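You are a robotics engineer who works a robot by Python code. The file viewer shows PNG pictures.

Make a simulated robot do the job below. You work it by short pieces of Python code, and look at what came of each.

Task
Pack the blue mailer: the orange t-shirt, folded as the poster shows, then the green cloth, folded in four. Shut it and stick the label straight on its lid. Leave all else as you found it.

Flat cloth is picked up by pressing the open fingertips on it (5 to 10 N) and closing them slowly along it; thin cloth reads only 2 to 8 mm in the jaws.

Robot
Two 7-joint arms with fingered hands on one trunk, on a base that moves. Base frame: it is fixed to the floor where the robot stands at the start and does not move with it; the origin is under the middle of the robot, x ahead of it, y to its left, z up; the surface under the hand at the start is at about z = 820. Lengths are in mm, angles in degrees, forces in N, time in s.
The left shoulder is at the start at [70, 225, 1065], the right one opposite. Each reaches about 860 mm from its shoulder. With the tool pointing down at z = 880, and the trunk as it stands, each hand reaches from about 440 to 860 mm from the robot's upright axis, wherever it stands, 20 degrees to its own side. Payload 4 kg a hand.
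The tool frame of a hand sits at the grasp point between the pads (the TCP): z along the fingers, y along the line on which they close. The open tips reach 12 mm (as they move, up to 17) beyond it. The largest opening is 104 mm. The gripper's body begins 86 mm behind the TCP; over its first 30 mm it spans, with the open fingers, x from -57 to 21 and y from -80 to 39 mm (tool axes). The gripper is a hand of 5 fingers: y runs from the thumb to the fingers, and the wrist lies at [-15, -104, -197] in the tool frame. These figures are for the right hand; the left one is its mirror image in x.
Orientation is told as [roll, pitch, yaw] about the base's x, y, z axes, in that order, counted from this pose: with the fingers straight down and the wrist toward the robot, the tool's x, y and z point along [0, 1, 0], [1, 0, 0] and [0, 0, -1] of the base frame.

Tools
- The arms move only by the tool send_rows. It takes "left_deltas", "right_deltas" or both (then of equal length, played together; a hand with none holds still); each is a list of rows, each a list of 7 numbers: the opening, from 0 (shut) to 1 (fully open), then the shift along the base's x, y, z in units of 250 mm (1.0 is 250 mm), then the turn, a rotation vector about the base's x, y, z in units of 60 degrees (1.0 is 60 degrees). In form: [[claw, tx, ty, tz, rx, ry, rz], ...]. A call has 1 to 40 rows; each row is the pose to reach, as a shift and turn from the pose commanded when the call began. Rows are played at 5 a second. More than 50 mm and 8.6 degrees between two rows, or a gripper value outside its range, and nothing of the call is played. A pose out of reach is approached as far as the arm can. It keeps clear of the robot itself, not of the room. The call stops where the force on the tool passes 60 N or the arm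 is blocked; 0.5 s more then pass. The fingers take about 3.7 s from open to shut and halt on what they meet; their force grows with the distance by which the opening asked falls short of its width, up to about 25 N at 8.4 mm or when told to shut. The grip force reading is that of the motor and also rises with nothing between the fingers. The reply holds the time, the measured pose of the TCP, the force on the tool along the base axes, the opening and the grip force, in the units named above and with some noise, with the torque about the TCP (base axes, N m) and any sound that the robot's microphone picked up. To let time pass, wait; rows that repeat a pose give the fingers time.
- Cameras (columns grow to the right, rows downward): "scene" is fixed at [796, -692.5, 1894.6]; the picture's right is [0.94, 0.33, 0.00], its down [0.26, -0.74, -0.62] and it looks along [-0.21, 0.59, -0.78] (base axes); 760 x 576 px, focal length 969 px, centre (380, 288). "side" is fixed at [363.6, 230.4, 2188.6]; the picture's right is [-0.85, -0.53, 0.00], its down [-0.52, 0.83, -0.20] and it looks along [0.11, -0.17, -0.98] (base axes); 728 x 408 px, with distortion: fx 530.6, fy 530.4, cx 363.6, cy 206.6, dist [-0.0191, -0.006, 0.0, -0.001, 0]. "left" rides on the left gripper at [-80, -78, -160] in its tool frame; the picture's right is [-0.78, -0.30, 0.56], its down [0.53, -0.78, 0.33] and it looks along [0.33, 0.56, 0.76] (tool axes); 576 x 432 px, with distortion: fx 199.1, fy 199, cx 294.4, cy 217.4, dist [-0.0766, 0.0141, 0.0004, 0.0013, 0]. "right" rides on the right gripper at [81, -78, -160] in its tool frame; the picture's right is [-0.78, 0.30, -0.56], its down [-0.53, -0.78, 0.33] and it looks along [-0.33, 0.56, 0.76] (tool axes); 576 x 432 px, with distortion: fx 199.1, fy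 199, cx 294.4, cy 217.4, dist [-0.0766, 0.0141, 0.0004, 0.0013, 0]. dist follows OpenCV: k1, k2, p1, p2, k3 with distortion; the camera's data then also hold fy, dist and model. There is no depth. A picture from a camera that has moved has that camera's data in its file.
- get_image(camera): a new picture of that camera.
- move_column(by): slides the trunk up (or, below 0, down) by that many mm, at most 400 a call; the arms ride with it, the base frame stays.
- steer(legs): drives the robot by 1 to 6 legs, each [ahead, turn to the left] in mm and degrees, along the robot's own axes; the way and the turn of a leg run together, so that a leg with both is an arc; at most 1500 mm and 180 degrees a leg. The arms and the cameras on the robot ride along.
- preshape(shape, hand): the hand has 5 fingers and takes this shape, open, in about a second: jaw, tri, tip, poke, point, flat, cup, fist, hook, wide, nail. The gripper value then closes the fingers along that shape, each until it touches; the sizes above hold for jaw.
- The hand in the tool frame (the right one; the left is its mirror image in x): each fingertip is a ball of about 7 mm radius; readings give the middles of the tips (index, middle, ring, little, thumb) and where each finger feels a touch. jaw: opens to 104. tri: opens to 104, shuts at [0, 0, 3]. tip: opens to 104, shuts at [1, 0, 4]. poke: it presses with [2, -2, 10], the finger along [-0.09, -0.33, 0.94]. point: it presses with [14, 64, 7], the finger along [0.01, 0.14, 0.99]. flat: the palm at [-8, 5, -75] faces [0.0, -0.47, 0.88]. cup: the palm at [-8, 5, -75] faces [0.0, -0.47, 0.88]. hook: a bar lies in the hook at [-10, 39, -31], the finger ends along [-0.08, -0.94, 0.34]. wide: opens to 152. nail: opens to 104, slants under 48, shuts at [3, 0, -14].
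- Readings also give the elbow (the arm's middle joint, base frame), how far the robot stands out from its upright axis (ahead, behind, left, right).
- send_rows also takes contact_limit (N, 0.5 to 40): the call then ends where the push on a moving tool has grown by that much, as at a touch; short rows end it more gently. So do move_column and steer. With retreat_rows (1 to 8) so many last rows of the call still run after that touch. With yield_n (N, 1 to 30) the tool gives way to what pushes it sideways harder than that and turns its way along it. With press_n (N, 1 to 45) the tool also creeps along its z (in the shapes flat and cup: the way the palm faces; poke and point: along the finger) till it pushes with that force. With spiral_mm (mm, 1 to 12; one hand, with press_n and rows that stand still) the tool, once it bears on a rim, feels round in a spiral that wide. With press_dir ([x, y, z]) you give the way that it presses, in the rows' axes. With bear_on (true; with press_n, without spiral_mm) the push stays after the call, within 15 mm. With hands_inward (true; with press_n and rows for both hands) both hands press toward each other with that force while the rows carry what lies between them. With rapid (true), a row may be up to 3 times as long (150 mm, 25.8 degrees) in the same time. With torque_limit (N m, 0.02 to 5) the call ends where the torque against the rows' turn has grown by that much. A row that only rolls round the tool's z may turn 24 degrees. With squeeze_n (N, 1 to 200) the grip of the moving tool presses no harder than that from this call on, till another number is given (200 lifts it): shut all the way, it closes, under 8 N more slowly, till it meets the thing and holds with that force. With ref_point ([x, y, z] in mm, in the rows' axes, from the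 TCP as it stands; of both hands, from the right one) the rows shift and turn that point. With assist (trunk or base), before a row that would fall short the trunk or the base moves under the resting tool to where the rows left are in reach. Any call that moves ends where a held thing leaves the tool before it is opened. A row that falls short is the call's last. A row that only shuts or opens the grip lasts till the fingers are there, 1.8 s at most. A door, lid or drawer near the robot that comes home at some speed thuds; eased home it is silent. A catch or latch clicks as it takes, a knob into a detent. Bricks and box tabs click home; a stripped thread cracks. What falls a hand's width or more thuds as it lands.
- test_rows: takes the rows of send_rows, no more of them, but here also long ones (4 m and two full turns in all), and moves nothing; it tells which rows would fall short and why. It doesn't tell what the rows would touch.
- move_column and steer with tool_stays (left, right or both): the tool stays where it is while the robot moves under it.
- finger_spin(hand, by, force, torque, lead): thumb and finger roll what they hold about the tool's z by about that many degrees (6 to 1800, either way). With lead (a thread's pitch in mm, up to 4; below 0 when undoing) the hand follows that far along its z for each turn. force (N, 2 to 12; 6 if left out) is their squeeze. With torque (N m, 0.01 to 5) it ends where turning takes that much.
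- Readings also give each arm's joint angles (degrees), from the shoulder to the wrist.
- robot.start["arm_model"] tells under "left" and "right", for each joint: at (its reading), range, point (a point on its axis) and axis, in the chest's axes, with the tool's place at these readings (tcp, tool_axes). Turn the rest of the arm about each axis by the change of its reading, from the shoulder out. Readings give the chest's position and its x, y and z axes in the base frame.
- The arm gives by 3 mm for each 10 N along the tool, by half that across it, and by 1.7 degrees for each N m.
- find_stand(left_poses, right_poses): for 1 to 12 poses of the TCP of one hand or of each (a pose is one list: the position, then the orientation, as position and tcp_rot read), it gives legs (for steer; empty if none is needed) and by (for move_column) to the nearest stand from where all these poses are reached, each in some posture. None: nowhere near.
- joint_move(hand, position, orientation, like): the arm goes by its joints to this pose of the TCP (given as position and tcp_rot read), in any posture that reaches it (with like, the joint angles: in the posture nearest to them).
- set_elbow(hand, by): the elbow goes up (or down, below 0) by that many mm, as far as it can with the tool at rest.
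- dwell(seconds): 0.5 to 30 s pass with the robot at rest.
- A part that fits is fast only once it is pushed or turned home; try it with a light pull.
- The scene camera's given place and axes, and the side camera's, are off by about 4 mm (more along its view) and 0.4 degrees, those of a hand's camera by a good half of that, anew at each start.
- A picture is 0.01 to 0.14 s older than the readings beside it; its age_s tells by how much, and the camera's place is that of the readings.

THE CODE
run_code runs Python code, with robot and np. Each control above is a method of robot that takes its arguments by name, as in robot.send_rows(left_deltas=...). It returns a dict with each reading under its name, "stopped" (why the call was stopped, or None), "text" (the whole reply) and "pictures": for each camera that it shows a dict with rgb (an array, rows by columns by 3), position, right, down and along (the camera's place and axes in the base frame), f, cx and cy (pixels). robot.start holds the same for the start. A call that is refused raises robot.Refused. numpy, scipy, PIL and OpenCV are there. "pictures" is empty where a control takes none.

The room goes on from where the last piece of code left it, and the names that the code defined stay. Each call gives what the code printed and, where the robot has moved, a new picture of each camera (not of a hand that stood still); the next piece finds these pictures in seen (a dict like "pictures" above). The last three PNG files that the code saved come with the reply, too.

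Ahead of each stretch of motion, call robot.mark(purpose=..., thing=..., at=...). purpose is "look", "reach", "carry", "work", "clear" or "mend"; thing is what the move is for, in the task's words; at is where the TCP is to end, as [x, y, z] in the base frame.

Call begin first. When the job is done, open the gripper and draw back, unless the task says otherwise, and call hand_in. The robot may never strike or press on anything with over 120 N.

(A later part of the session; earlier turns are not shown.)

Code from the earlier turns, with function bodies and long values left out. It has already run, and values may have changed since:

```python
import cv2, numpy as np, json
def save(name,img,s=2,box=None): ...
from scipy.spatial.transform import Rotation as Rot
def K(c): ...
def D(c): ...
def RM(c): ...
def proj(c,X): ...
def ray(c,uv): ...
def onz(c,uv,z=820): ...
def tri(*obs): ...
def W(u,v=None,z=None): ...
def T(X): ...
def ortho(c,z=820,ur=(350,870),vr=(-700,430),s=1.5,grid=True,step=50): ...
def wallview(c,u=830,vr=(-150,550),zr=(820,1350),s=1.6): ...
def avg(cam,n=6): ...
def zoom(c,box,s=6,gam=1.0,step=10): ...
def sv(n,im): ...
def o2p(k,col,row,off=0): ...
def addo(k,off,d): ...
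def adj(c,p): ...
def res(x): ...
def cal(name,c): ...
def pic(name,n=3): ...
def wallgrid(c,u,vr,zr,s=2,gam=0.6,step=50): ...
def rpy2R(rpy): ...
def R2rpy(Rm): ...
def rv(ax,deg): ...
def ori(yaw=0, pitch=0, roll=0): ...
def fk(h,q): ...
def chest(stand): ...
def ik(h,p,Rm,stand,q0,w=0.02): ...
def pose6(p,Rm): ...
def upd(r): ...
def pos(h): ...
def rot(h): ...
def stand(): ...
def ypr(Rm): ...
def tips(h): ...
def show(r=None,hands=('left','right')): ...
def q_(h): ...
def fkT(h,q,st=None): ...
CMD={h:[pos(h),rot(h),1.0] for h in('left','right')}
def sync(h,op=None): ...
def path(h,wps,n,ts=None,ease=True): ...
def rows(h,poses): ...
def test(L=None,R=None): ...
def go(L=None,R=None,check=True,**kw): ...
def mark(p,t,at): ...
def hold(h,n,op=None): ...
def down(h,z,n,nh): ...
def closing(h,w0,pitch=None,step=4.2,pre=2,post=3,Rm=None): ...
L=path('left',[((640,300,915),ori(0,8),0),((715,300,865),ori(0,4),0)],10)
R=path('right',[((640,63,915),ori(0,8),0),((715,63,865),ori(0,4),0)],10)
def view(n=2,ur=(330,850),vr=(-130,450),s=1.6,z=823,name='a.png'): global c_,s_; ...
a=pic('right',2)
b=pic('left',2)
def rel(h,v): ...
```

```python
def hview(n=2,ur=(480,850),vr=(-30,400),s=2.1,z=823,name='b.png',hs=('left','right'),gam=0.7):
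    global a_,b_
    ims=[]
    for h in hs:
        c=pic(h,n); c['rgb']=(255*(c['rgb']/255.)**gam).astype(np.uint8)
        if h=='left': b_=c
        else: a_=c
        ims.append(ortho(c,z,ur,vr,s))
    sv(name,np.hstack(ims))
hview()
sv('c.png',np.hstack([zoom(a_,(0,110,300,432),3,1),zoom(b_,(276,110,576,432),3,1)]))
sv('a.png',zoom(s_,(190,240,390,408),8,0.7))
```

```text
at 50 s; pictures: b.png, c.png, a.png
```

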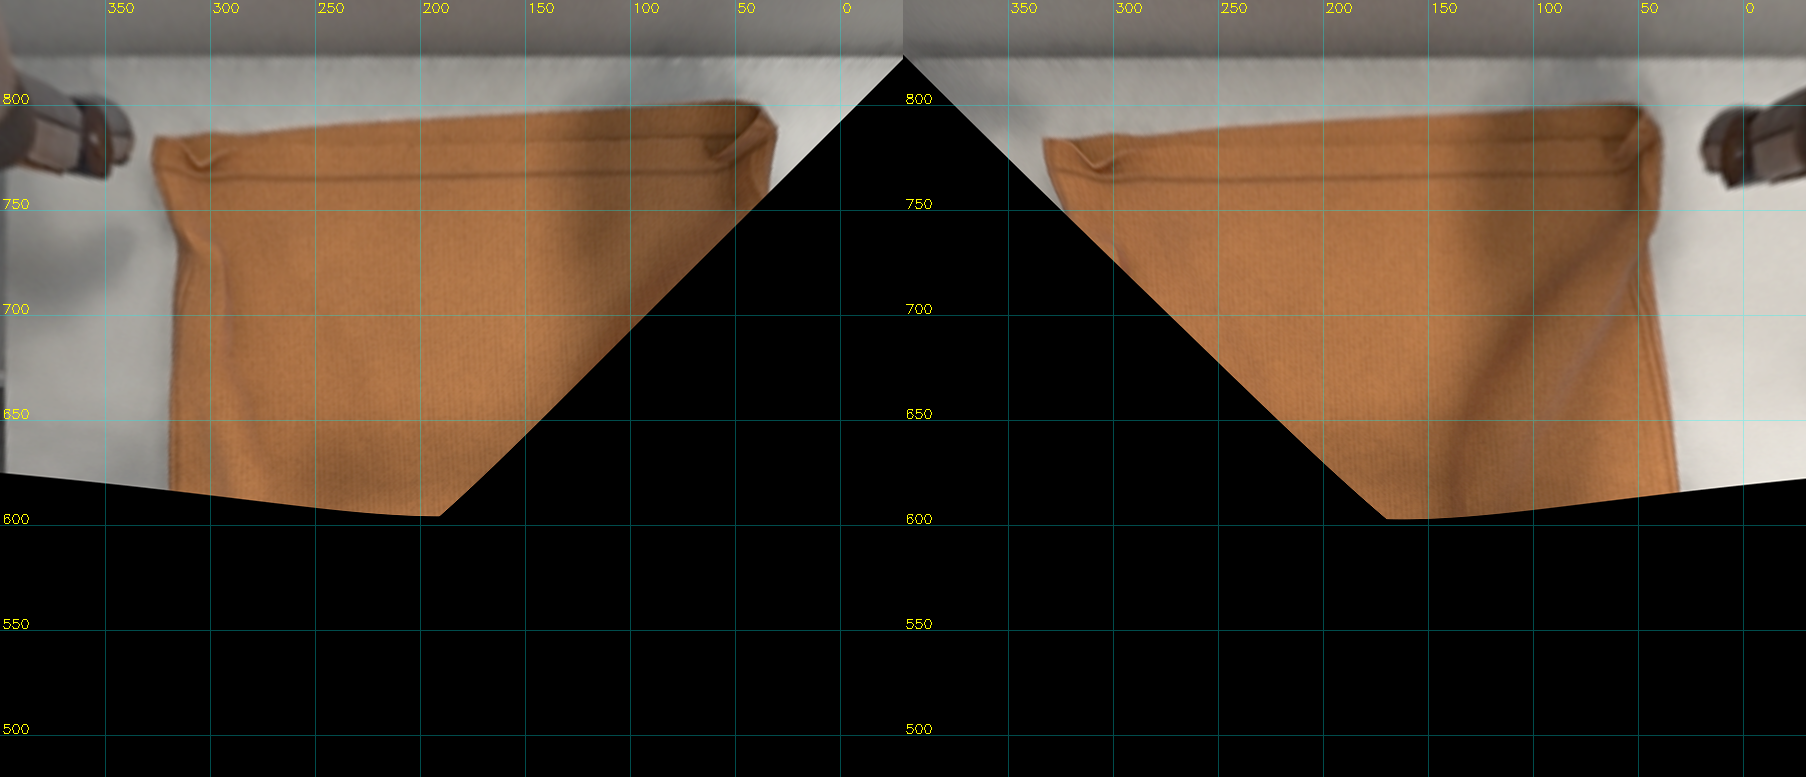

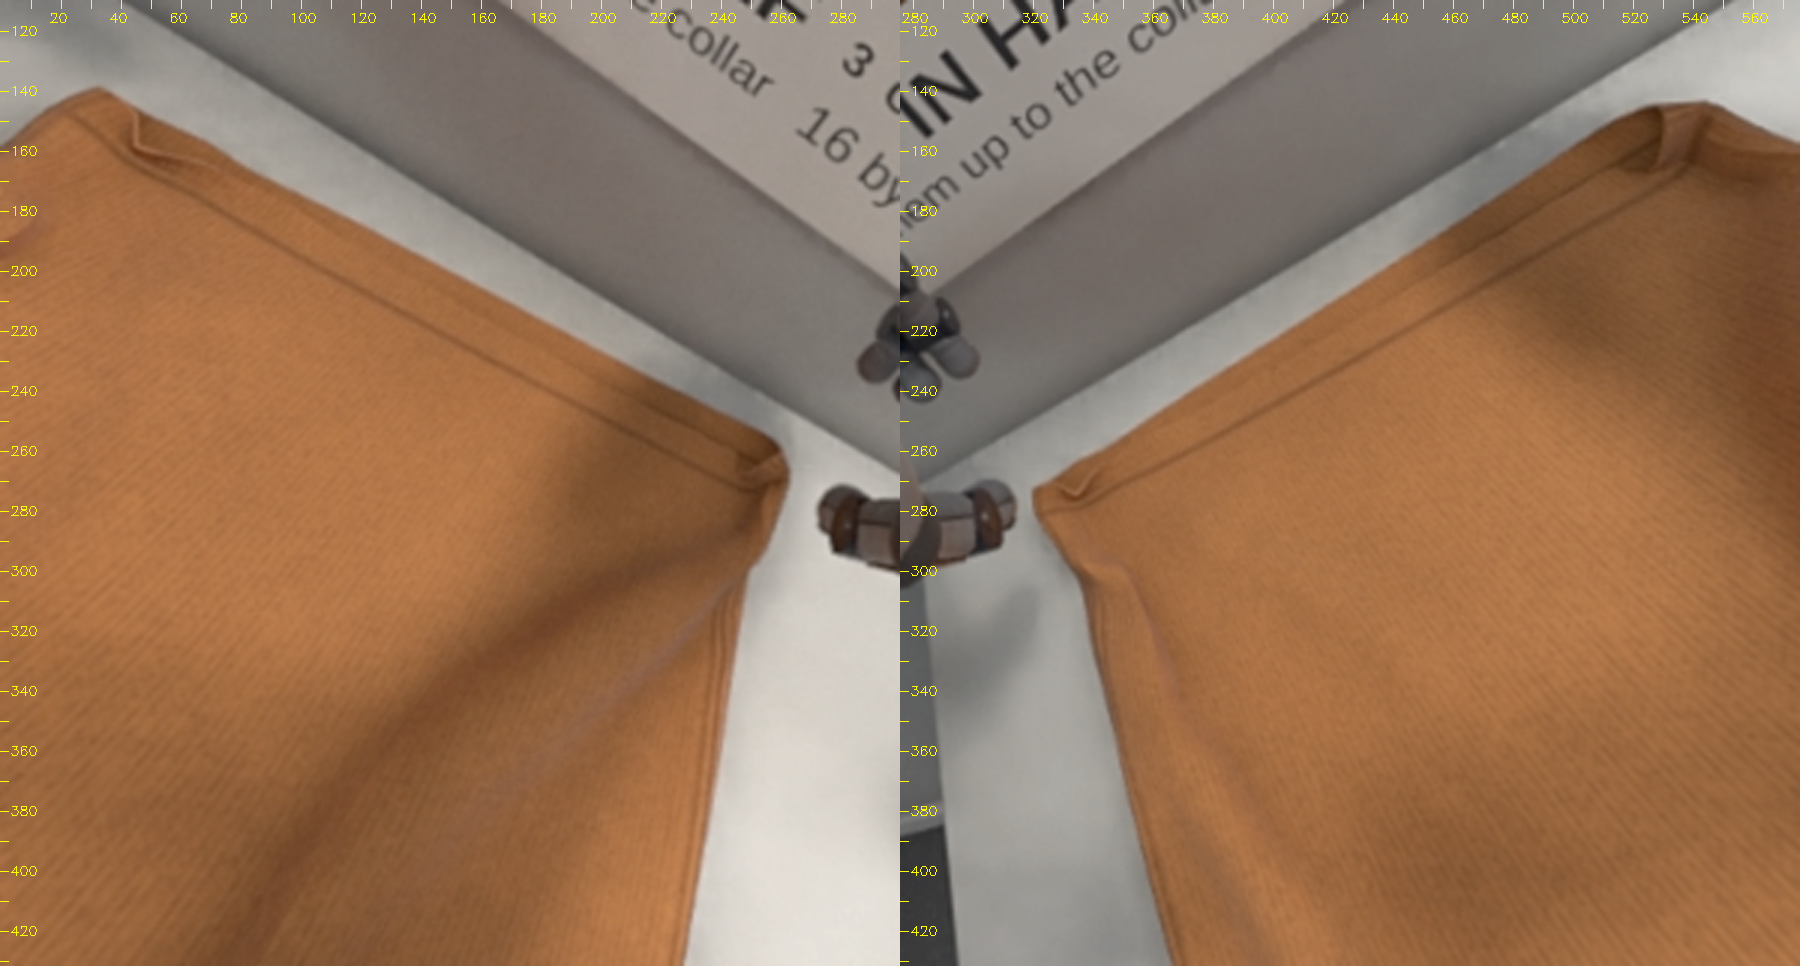

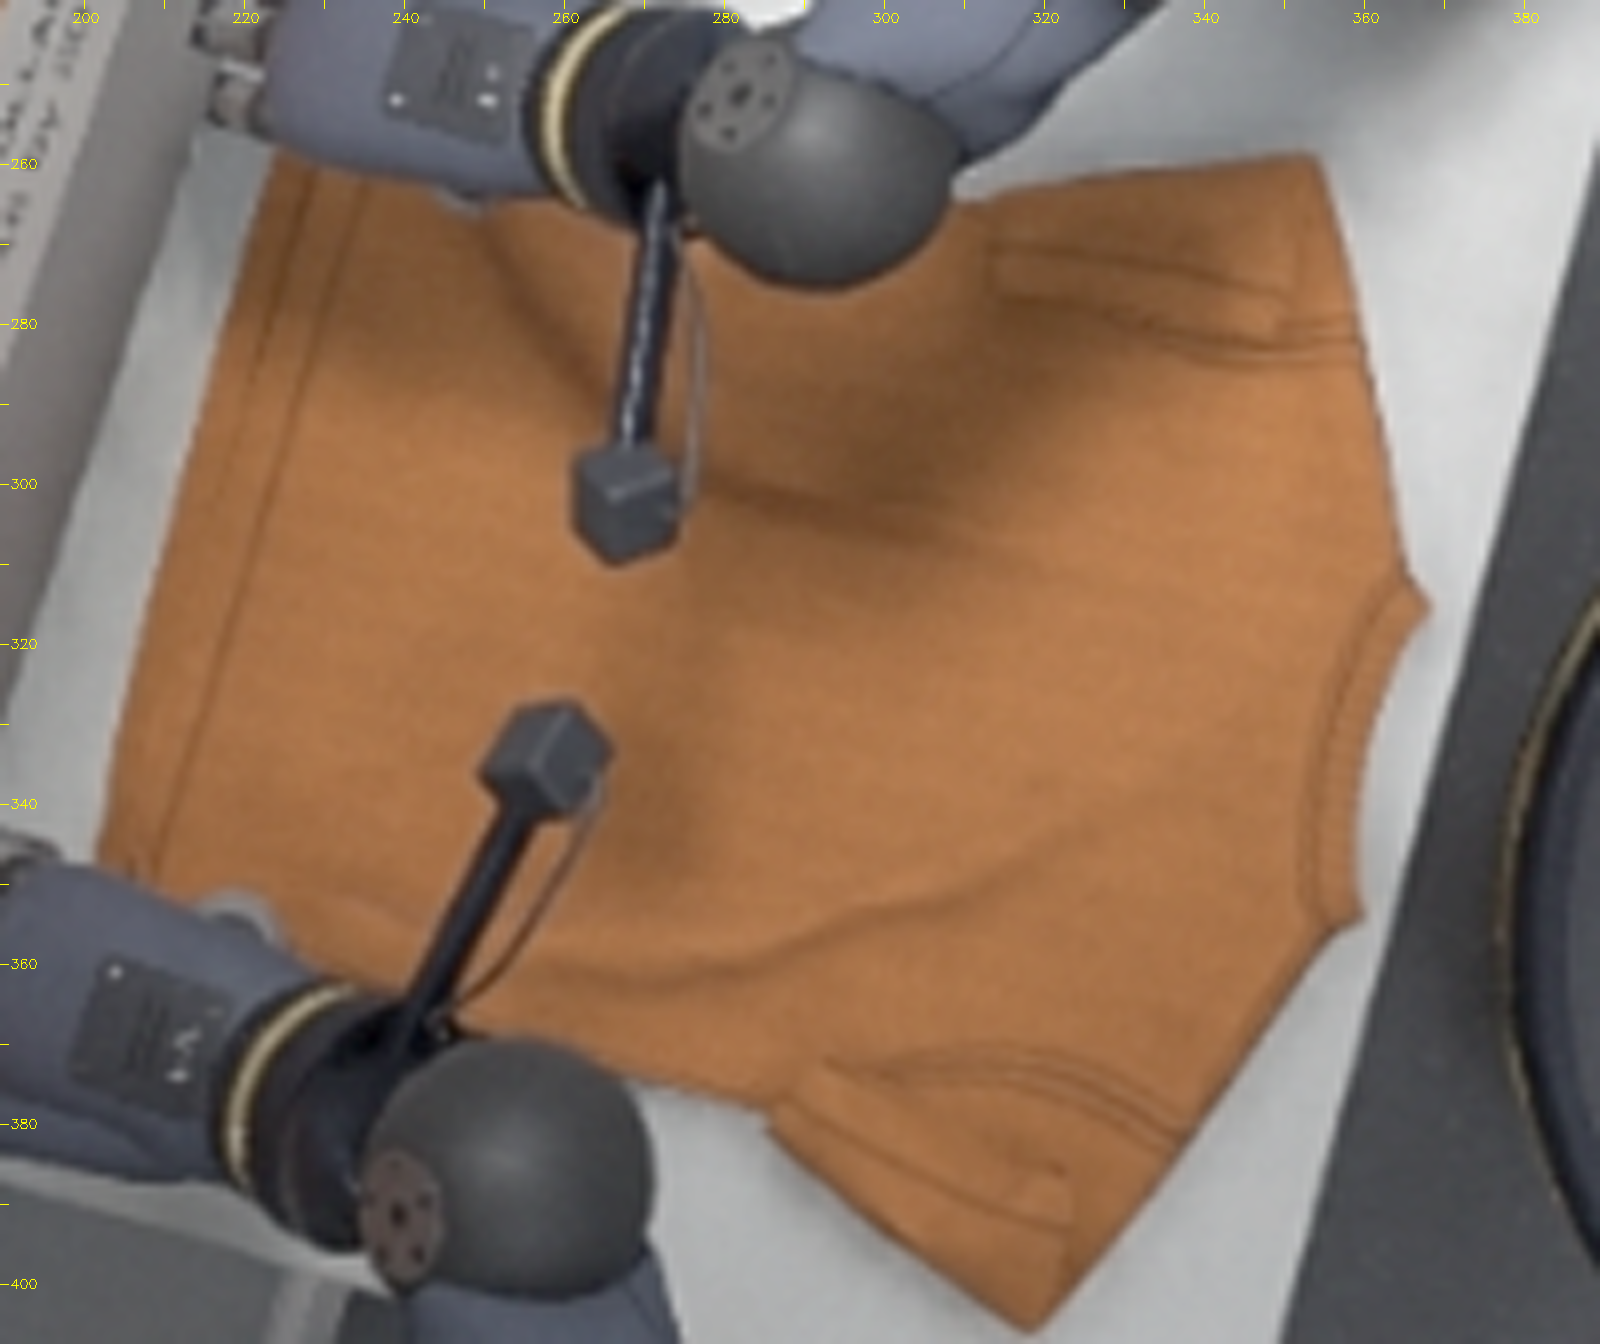

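```python
mark('reach','orange t-shirt',(490,17,836))
R=path('right',[((600,45,935),ori(35,10),44),((500,20,890),ori(85,5),44),((490,17,852),ori(93,4.5),44)],18,ts=[0.4,0.78,1])
L=path('left',[((715,250,925),ori(-25,10,5),32),((730,90,895),ori(-78,2,16),32),((748,59,850),ori(-87,-1,18),32)],18,ts=[0.35,0.78,1])
r=go(L,R)
print(tips('left'),tips('right'))
hview(ur=(400,850),vr=(-80,300),s=2.2)
```

```text
test: every row is in reach
Traceback (most recent call last):
  File "code25", line 5, in <module>
    r=go(L,R)
  File "code13", line 38, in go
    r=robot.send_rows(**a,**kw); show(r,[h for h,X in(('left',L),('right',R)) if X])
Refused: row 9 steps farther than a row can; nothing moved
at 50 s; pictures: scene, side
```

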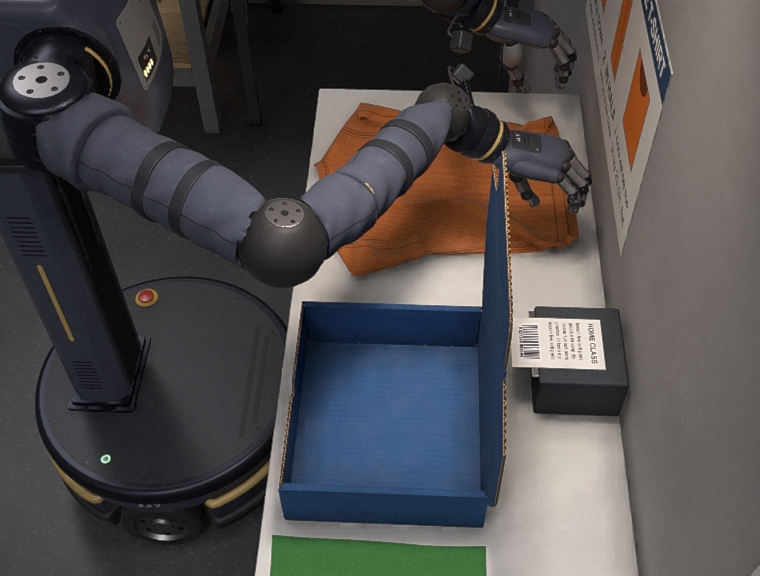

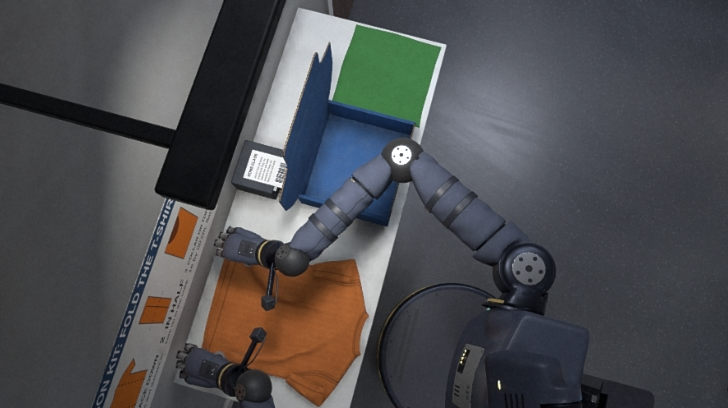

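```python
def steps(h,X):
    Ps=[CMD[h][0]]+[x[0] for x in X];Rs=[CMD[h][1]]+[x[1] for x in X]
    return round(max(np.linalg.norm(np.array(Ps[i+1])-Ps[i]) for i in range(len(X))),1),round(max(np.degrees(Rot.from_matrix(Rs[i+1]@Rs[i].T).magnitude()) for i in range(len(X))),1)
R=path('right',[((600,45,935),ori(38,10),44),((505,20,890),ori(80,5),44),((490,17,852),ori(93,4.5),44)],19,ts=[0.4,0.78,1])
L=path('left',[((715,240,925),ori(-32,10,6),32),((730,90,895),ori(-73,2,15),32),((748,59,850),ori(-87,-1,18),32)],19,ts=[0.37,0.78,1])
print(steps('left',L),steps('right',R))
r=go(L,R)
print(tips('left'),tips('right'))
hview(ur=(400,850),vr=(-80,300),s=2.2)
```

```text
(np.float64(30.1), np.float64(6.8)) (np.float64(21.9), np.float64(7.5))
test: every row is in reach
t 54.1 stopped: None
  > left joints allow a turn about the tool's z of: [10.0, -20.0]
  > right joints allow a turn about the tool's z of: [30.0, -150.0]
stand [  63.   176.3   -0.1 1146.1]
left [748.8  58.6 850. ] ypr [-87.   -1.1  18. ] F [ 0.  -0.6  0.2] w 33.4 g 0.1 elbow [ 452.  345. 1082.] q [ 78.  -6. -86.  35.  98. -48. -60.]
right [489.8  16.4 850.3] ypr [93.   4.7 -0.1] F [1.9 1.3 0.9] w 42.6 g 0.1 elbow [ 311. -325. 1122.] q [  84.   60. -102.  111.  117.  -47.  -60.]
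[[745.6  35.9 844.1]
 [761.8  36.1 849.7]
 [777.4  35.5 858. ]
 [788.   34.4 873.5]
 [748.3  83.6 847.7]] [[482.4  45.4 848. ]
 [498.9  45.5 848.4]
 [516.1  47.2 852.5]
 [531.   48.7 864.8]
 [491.7 -12.8 845.3]]
at 54 s; pictures: scene, right, left, side, b.png
```

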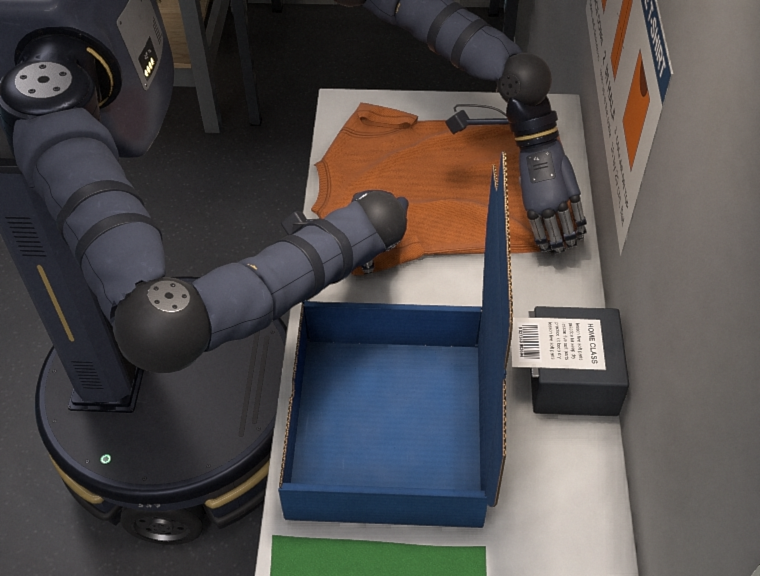

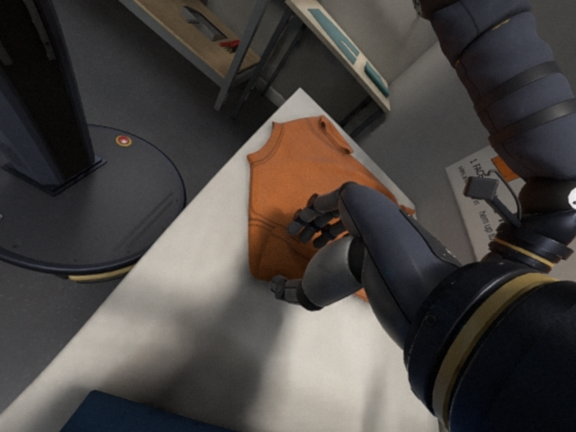

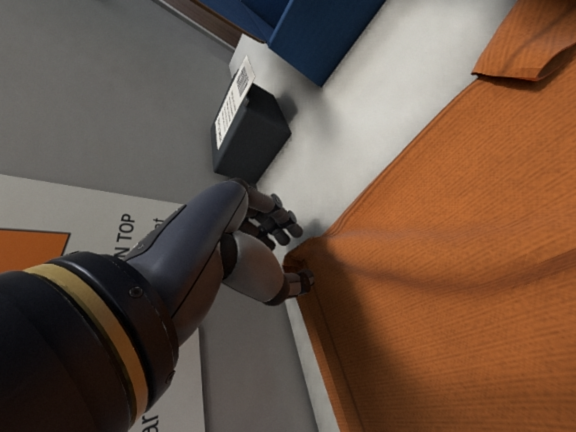

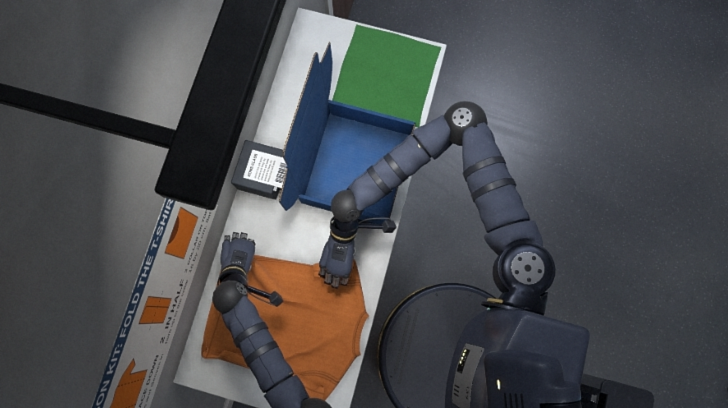

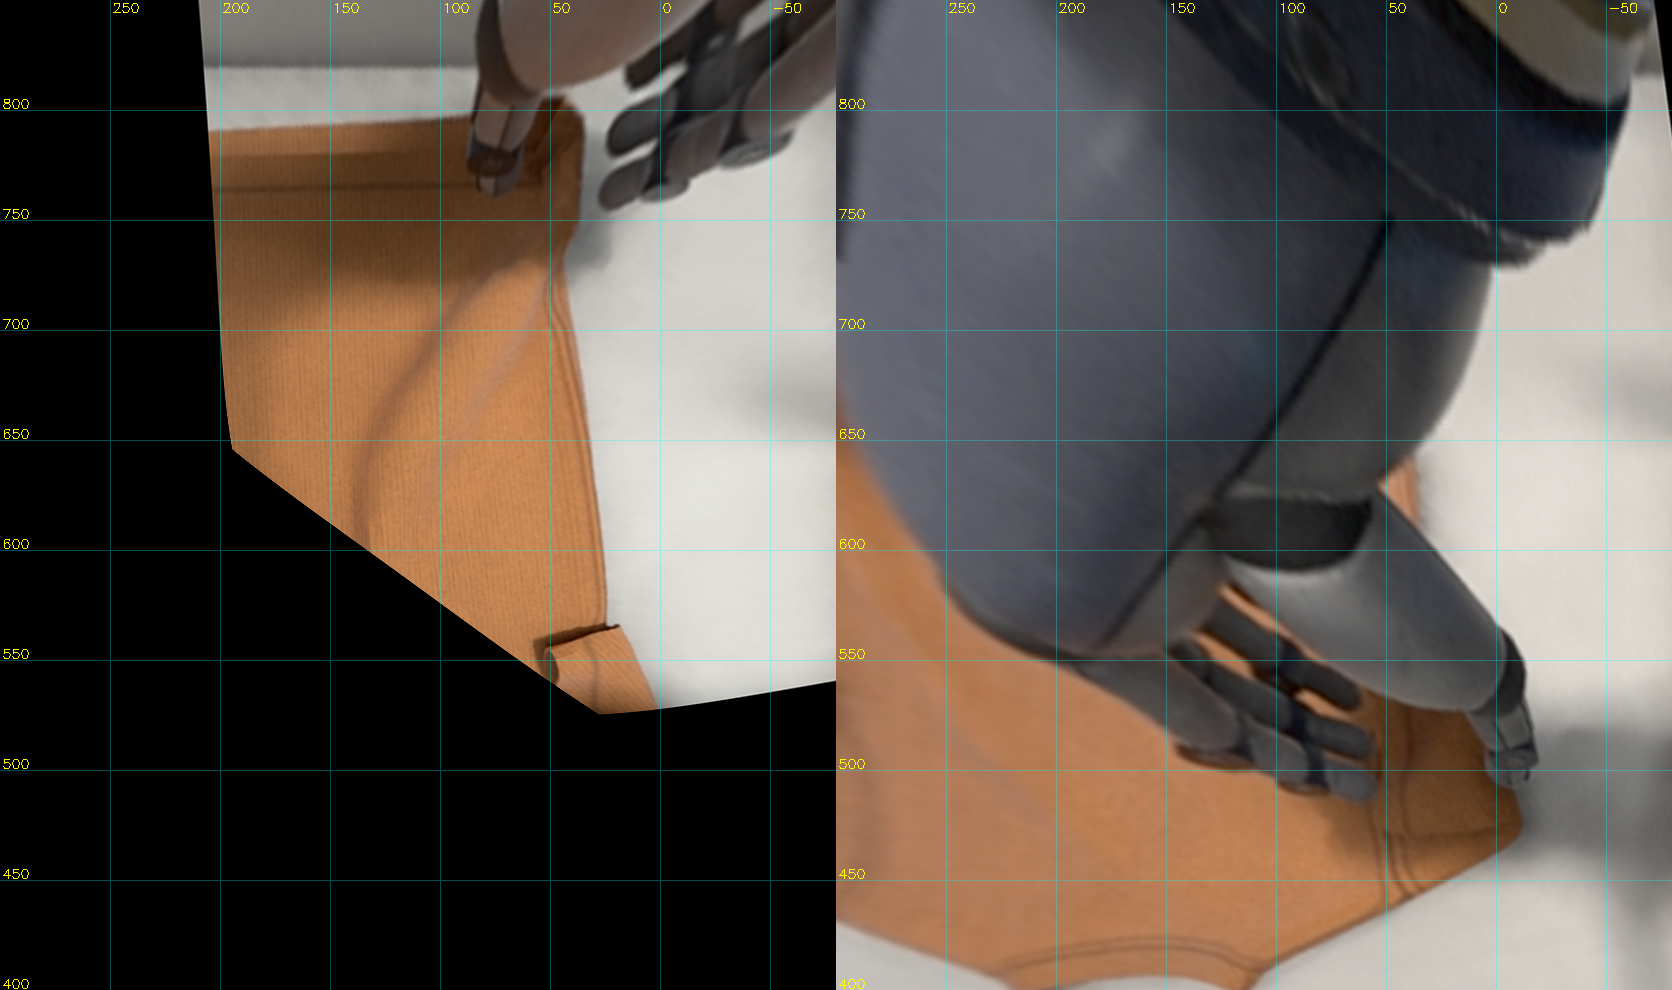

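```python
def pinch(h,p,w0,shift=(0,0,0),Rm=None,nd=2,nh=4,nc=None,post=2):
    Rm=CMD[h][1] if Rm is None else Rm
    X=path(h,[(p,Rm)],nd);X+=[X[-1]]*nh
    nc=nc or int(w0//4.2)
    p=np.array(p,float)
    for i in range(1,nc+1): X.append((p+np.array(shift)*i/nc,Rm,w0*(1-i/nc)/104))
    return X+[X[-1]]*post
mark('work','orange t-shirt',(487,134,846))
L=pinch('left',(748,57.5,838),32,(0,13,0),nc=8)
R=pinch('right',(490,17,839),44,(0,14,0),nc=8)
r=go(L,R,press_n=7,press_dir=[0,0,-1])
print(tips('left'),tips('right'))
a=pic('right',2);b=pic('left',2)
sv('a.png',np.hstack([zoom(a,(200,160,380,320),5,0.6),zoom(b,(220,150,400,310),5,0.6)]))
```

```text
test: every row is in reach
t 57.8 stopped: None
  > left_mean force: [-0.08, -2.97, 8.26]
  > left_touch: [[-15.2, 8.7, 11.1], -, -, -, -]
  > right_mean force: [1.11, -0.7, 7.25]
  > left joints allow a turn about the tool's z of: [10.0, -20.0]
  > right joints allow a turn about the tool's z of: [20.0, -150.0]
stand [  61.7  176.6   -0.  1146.1]
left [749.3  68.9 836.1] ypr [-86.9  -0.7  18.3] F [ 1.6 -2.9 10.5] w 3.6 g 25.6 elbow [ 452.  354. 1072.] q [ 77.  -5. -85.  36.  98. -47. -62.]
right [491.   30.5 833.7] ypr [92.9  4.6 -0.1] F [ 1.2 -0.7  7.7] w 9.0 g 25.1 elbow [ 323. -316. 1113.] q [  82.   58. -102.  110.  115.  -45.  -58.]
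[[740.7  59.2 829. ]
 [761.2  65.4 838.7]
 [776.2  66.  844.7]
 [786.9  63.7 860.7]
 [745.2  68.6 835.2]] [[484.2  42.1 830.5]
 [500.5  41.4 831.2]
 [518.6  39.3 833. ]
 [532.   40.8 846.5]
 [489.   28.6 834.4]]
at 59 s; pictures: scene, right, left, side, a.png
```

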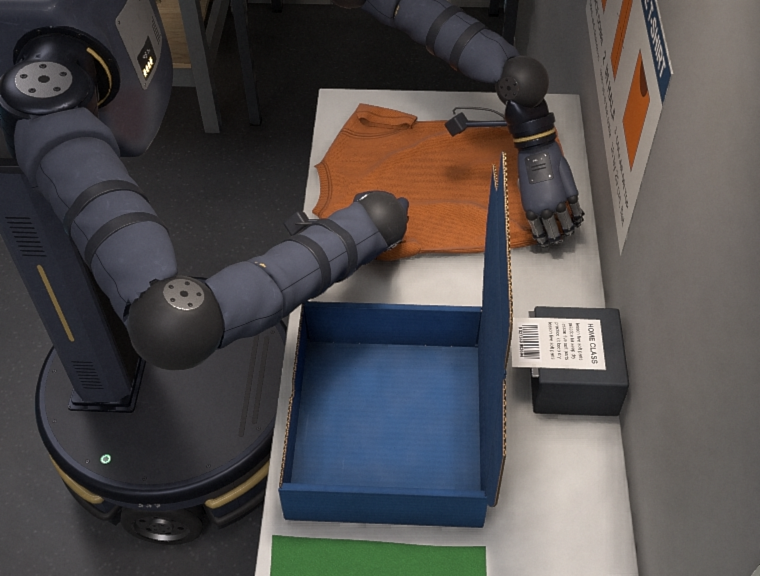

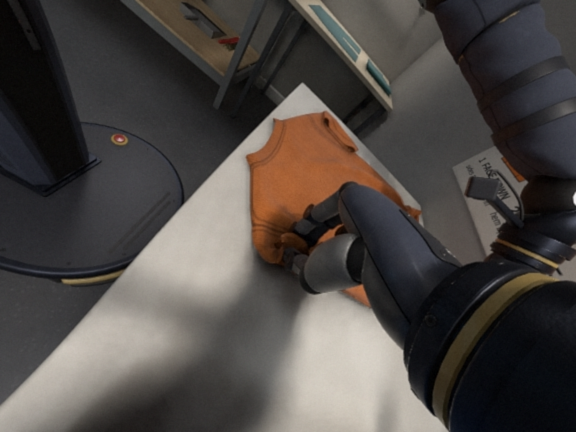

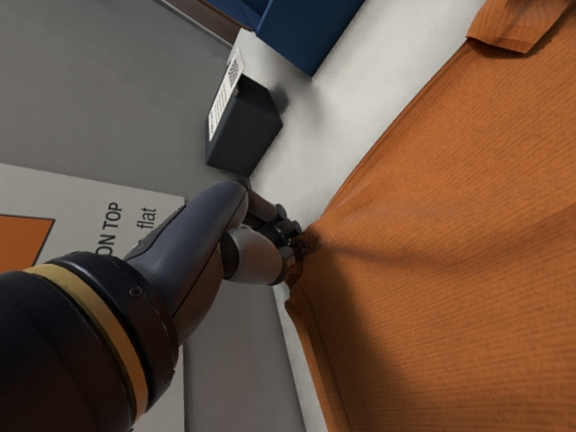

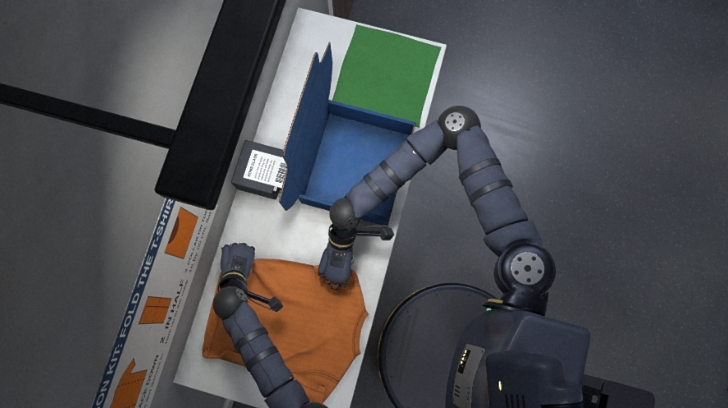

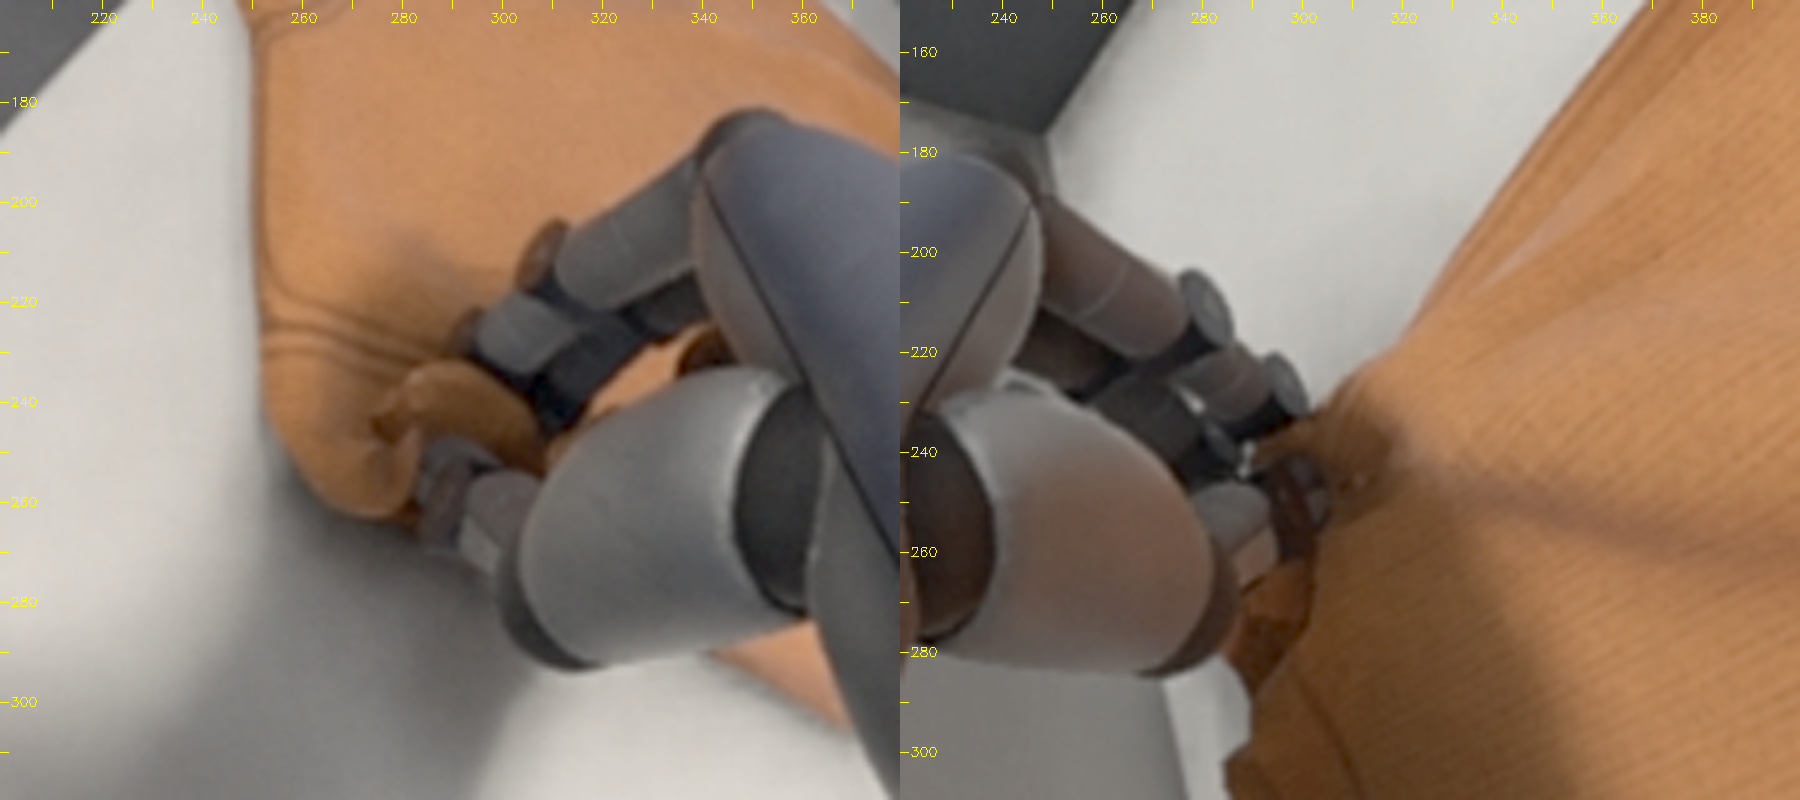

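```python
for h in('left','right'): CMD[h][2]=0.0
L=path('left',[((749,77,855),ori(-87,3,17),0),((748,100,866),ori(-87,12,14),0),((746,122,851),ori(-87,22,10),0)],13,ts=[0.3,0.62,1])
R=path('right',[((490,45,868),ori(93,2),0),((488,92,888),ori(93,-4),0),((485,136,856),ori(93,-10),0)],13,ts=[0.3,0.62,1])
r=go(L,R)
view(ur=(370,850),vr=(-30,400),s=2.1)
a=pic('right',2);b=pic('left',2)
sv('b.png',np.hstack([zoom(a,(130,80,430,380),3,0.6),zoom(b,(200,60,500,360),3,0.6)]))
```

```text
test: every row is in reach
t 62.3 stopped: None
  > left joints allow a turn about the tool's z of: [10.0, -30.0]
  > right joints allow a turn about the tool's z of: [160.0, -170.0]
stand [  63.2  176.5   -0.1 1145.1]
left [745.6 123.6 844.7] ypr [-86.8  21.7   9.5] F [-0.5 -1.3  0.3] w 0.0 g 11.4 elbow [ 440.  426. 1025.] q [ 67.   8. -66.  40. 114. -53. -81.]
right [484.3 136.4 851.8] ypr [93.2 -9.8  0.1] F [ 1.4 -1.8 -0.1] w 3.5 g 25.0 elbow [ 418. -216. 1153.] q [  93.   34. -108.  111.   96.  -48.  -21.]
at 62 s; pictures: scene, right, left, side, a.png, b.png
```

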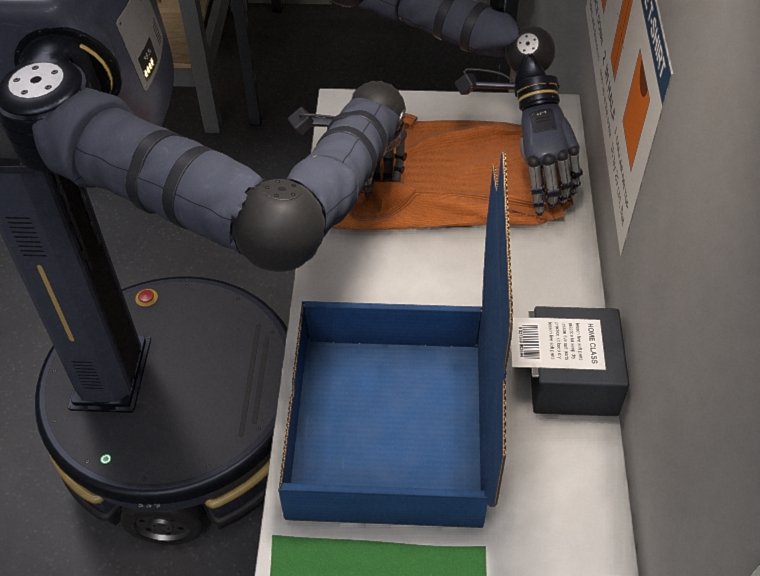

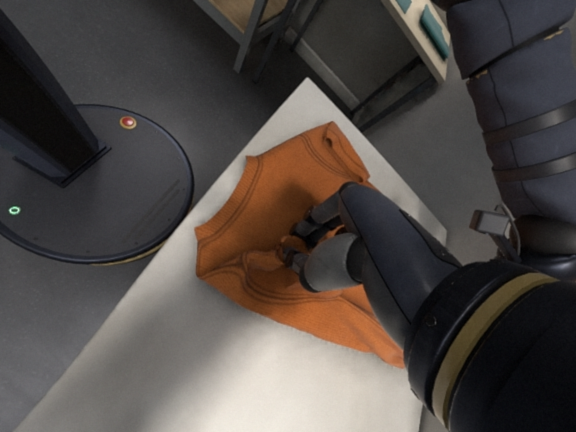

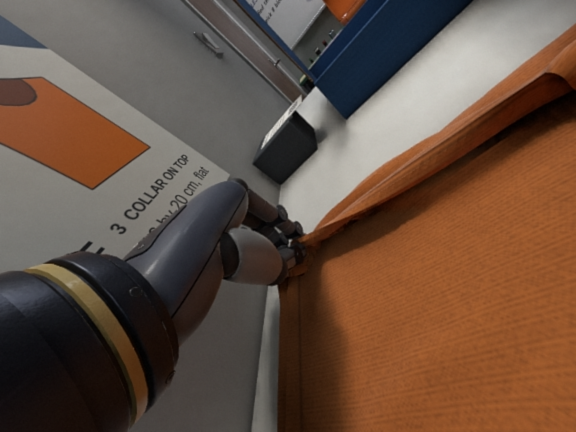

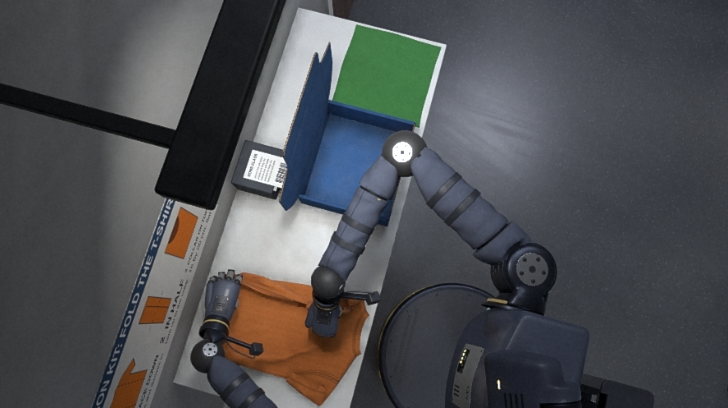

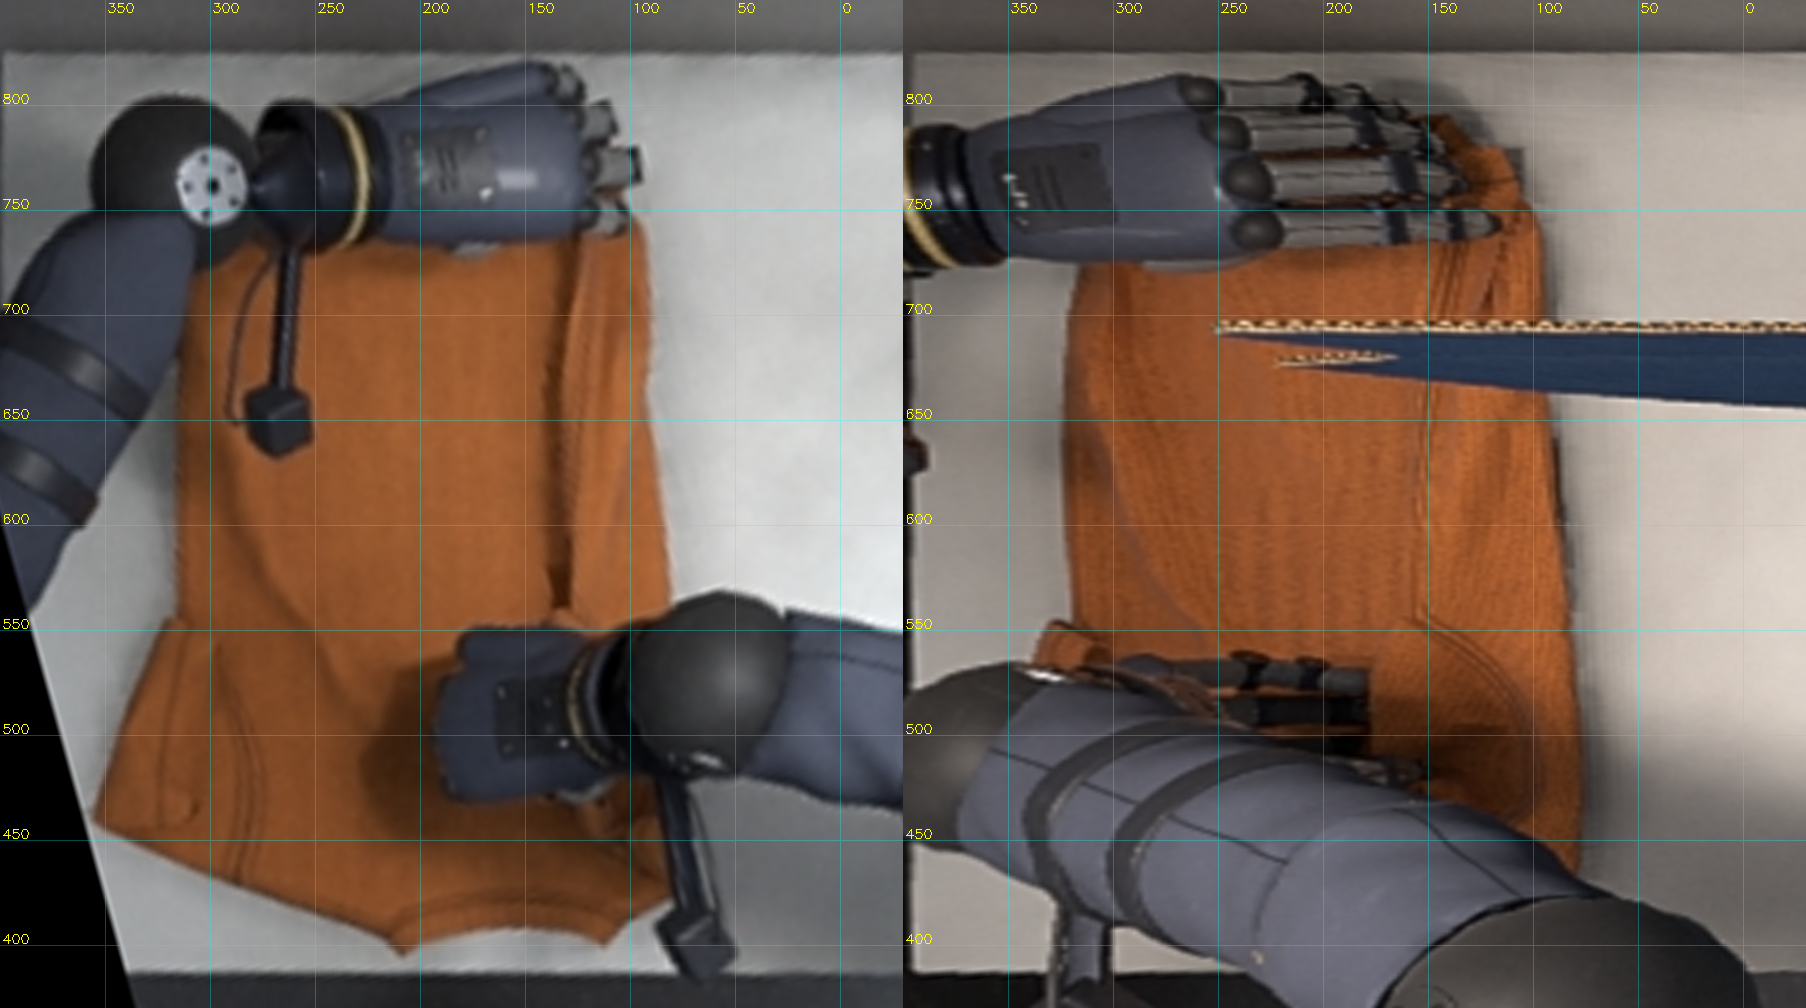

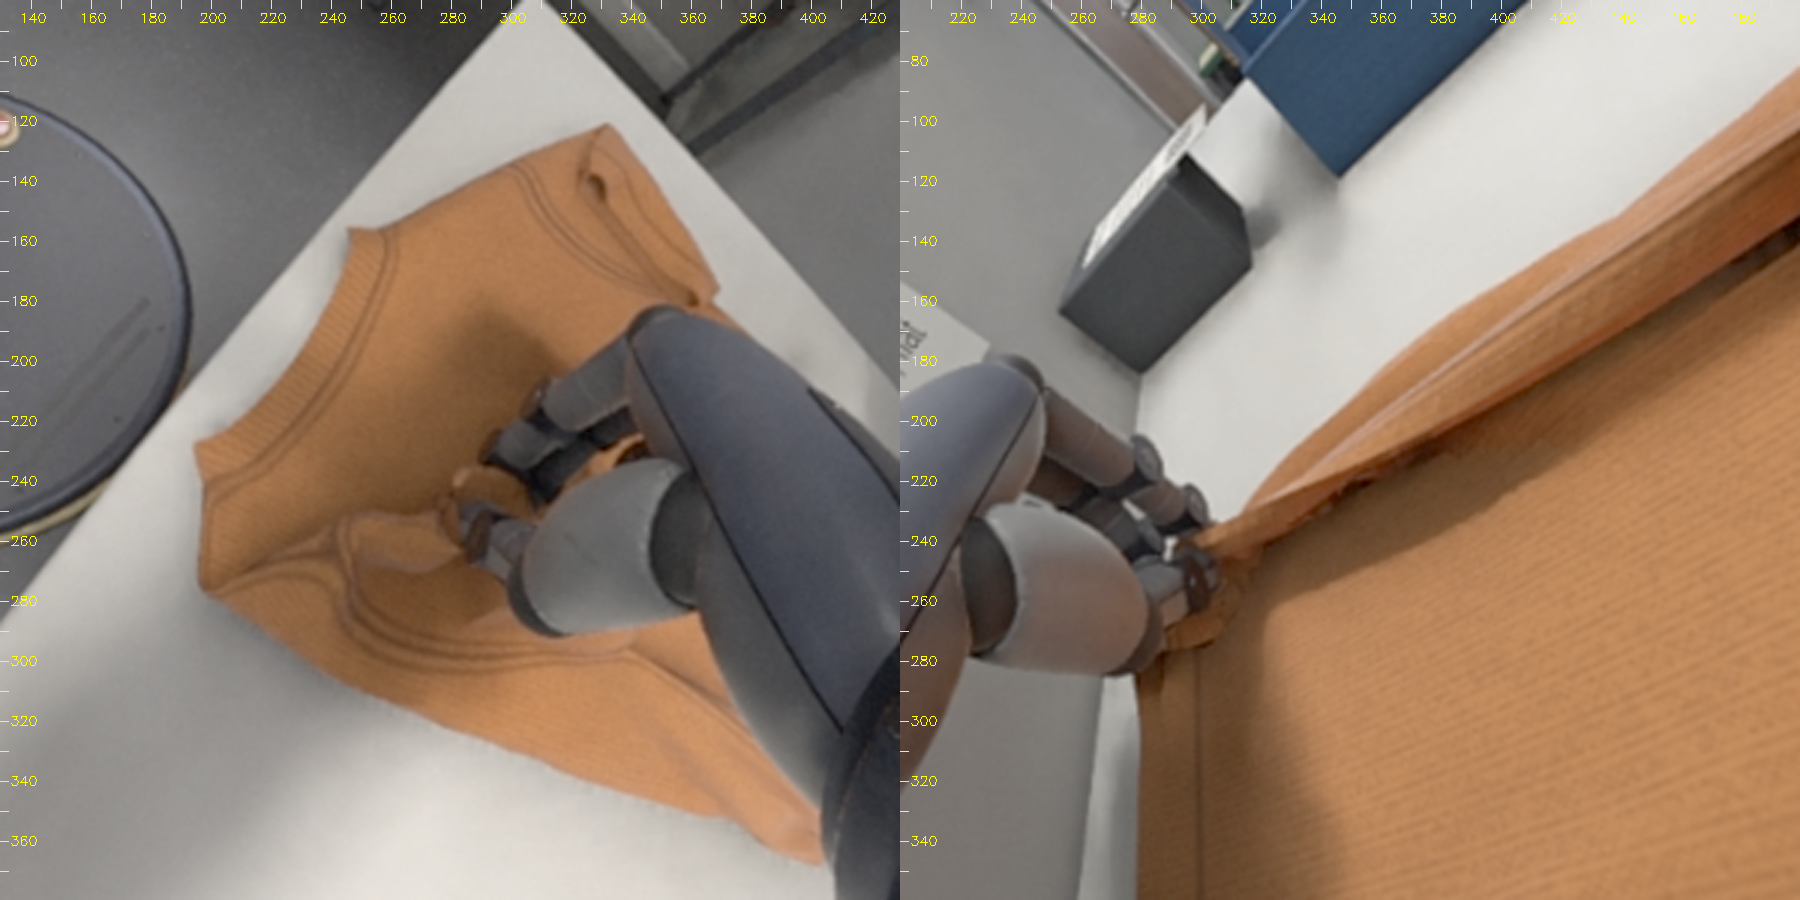

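```python
for h in('left','right'): sync(h,0.0)
L=path('left',[((745,144,840),ori(-87,24,10),0)],5)
R=path('right',[((483,164,845),ori(93,-6),0)],5)
r=go(L,R)
view(ur=(370,850),vr=(-30,400),s=2.1)
```

```text
test: every row is in reach
t 63.8 stopped: None
  > left joints allow a turn about the tool's z of: [10.0, -30.0]
  > right joints allow a turn about the tool's z of: [160.0, -170.0]
stand [  63.1  176.8   -0.1 1145.1]
left [744.9 144.  839.8] ypr [-87.1  23.8  10. ] F [-1.5 -1.1  0.7] w 0.0 g 10.8 elbow [ 434.  442. 1015.] q [ 65.  10. -63.  42. 116. -54. -84.]
right [483.4 164.6 844.9] ypr [93.  -6.2  0.1] F [-1.9 -0.4 -0.8] w 3.5 g 24.7 elbow [ 424. -205. 1140.] q [  90.   31. -107.  109.   95.  -44.  -20.]
at 64 s; pictures: scene, right, left, side, a.png
```

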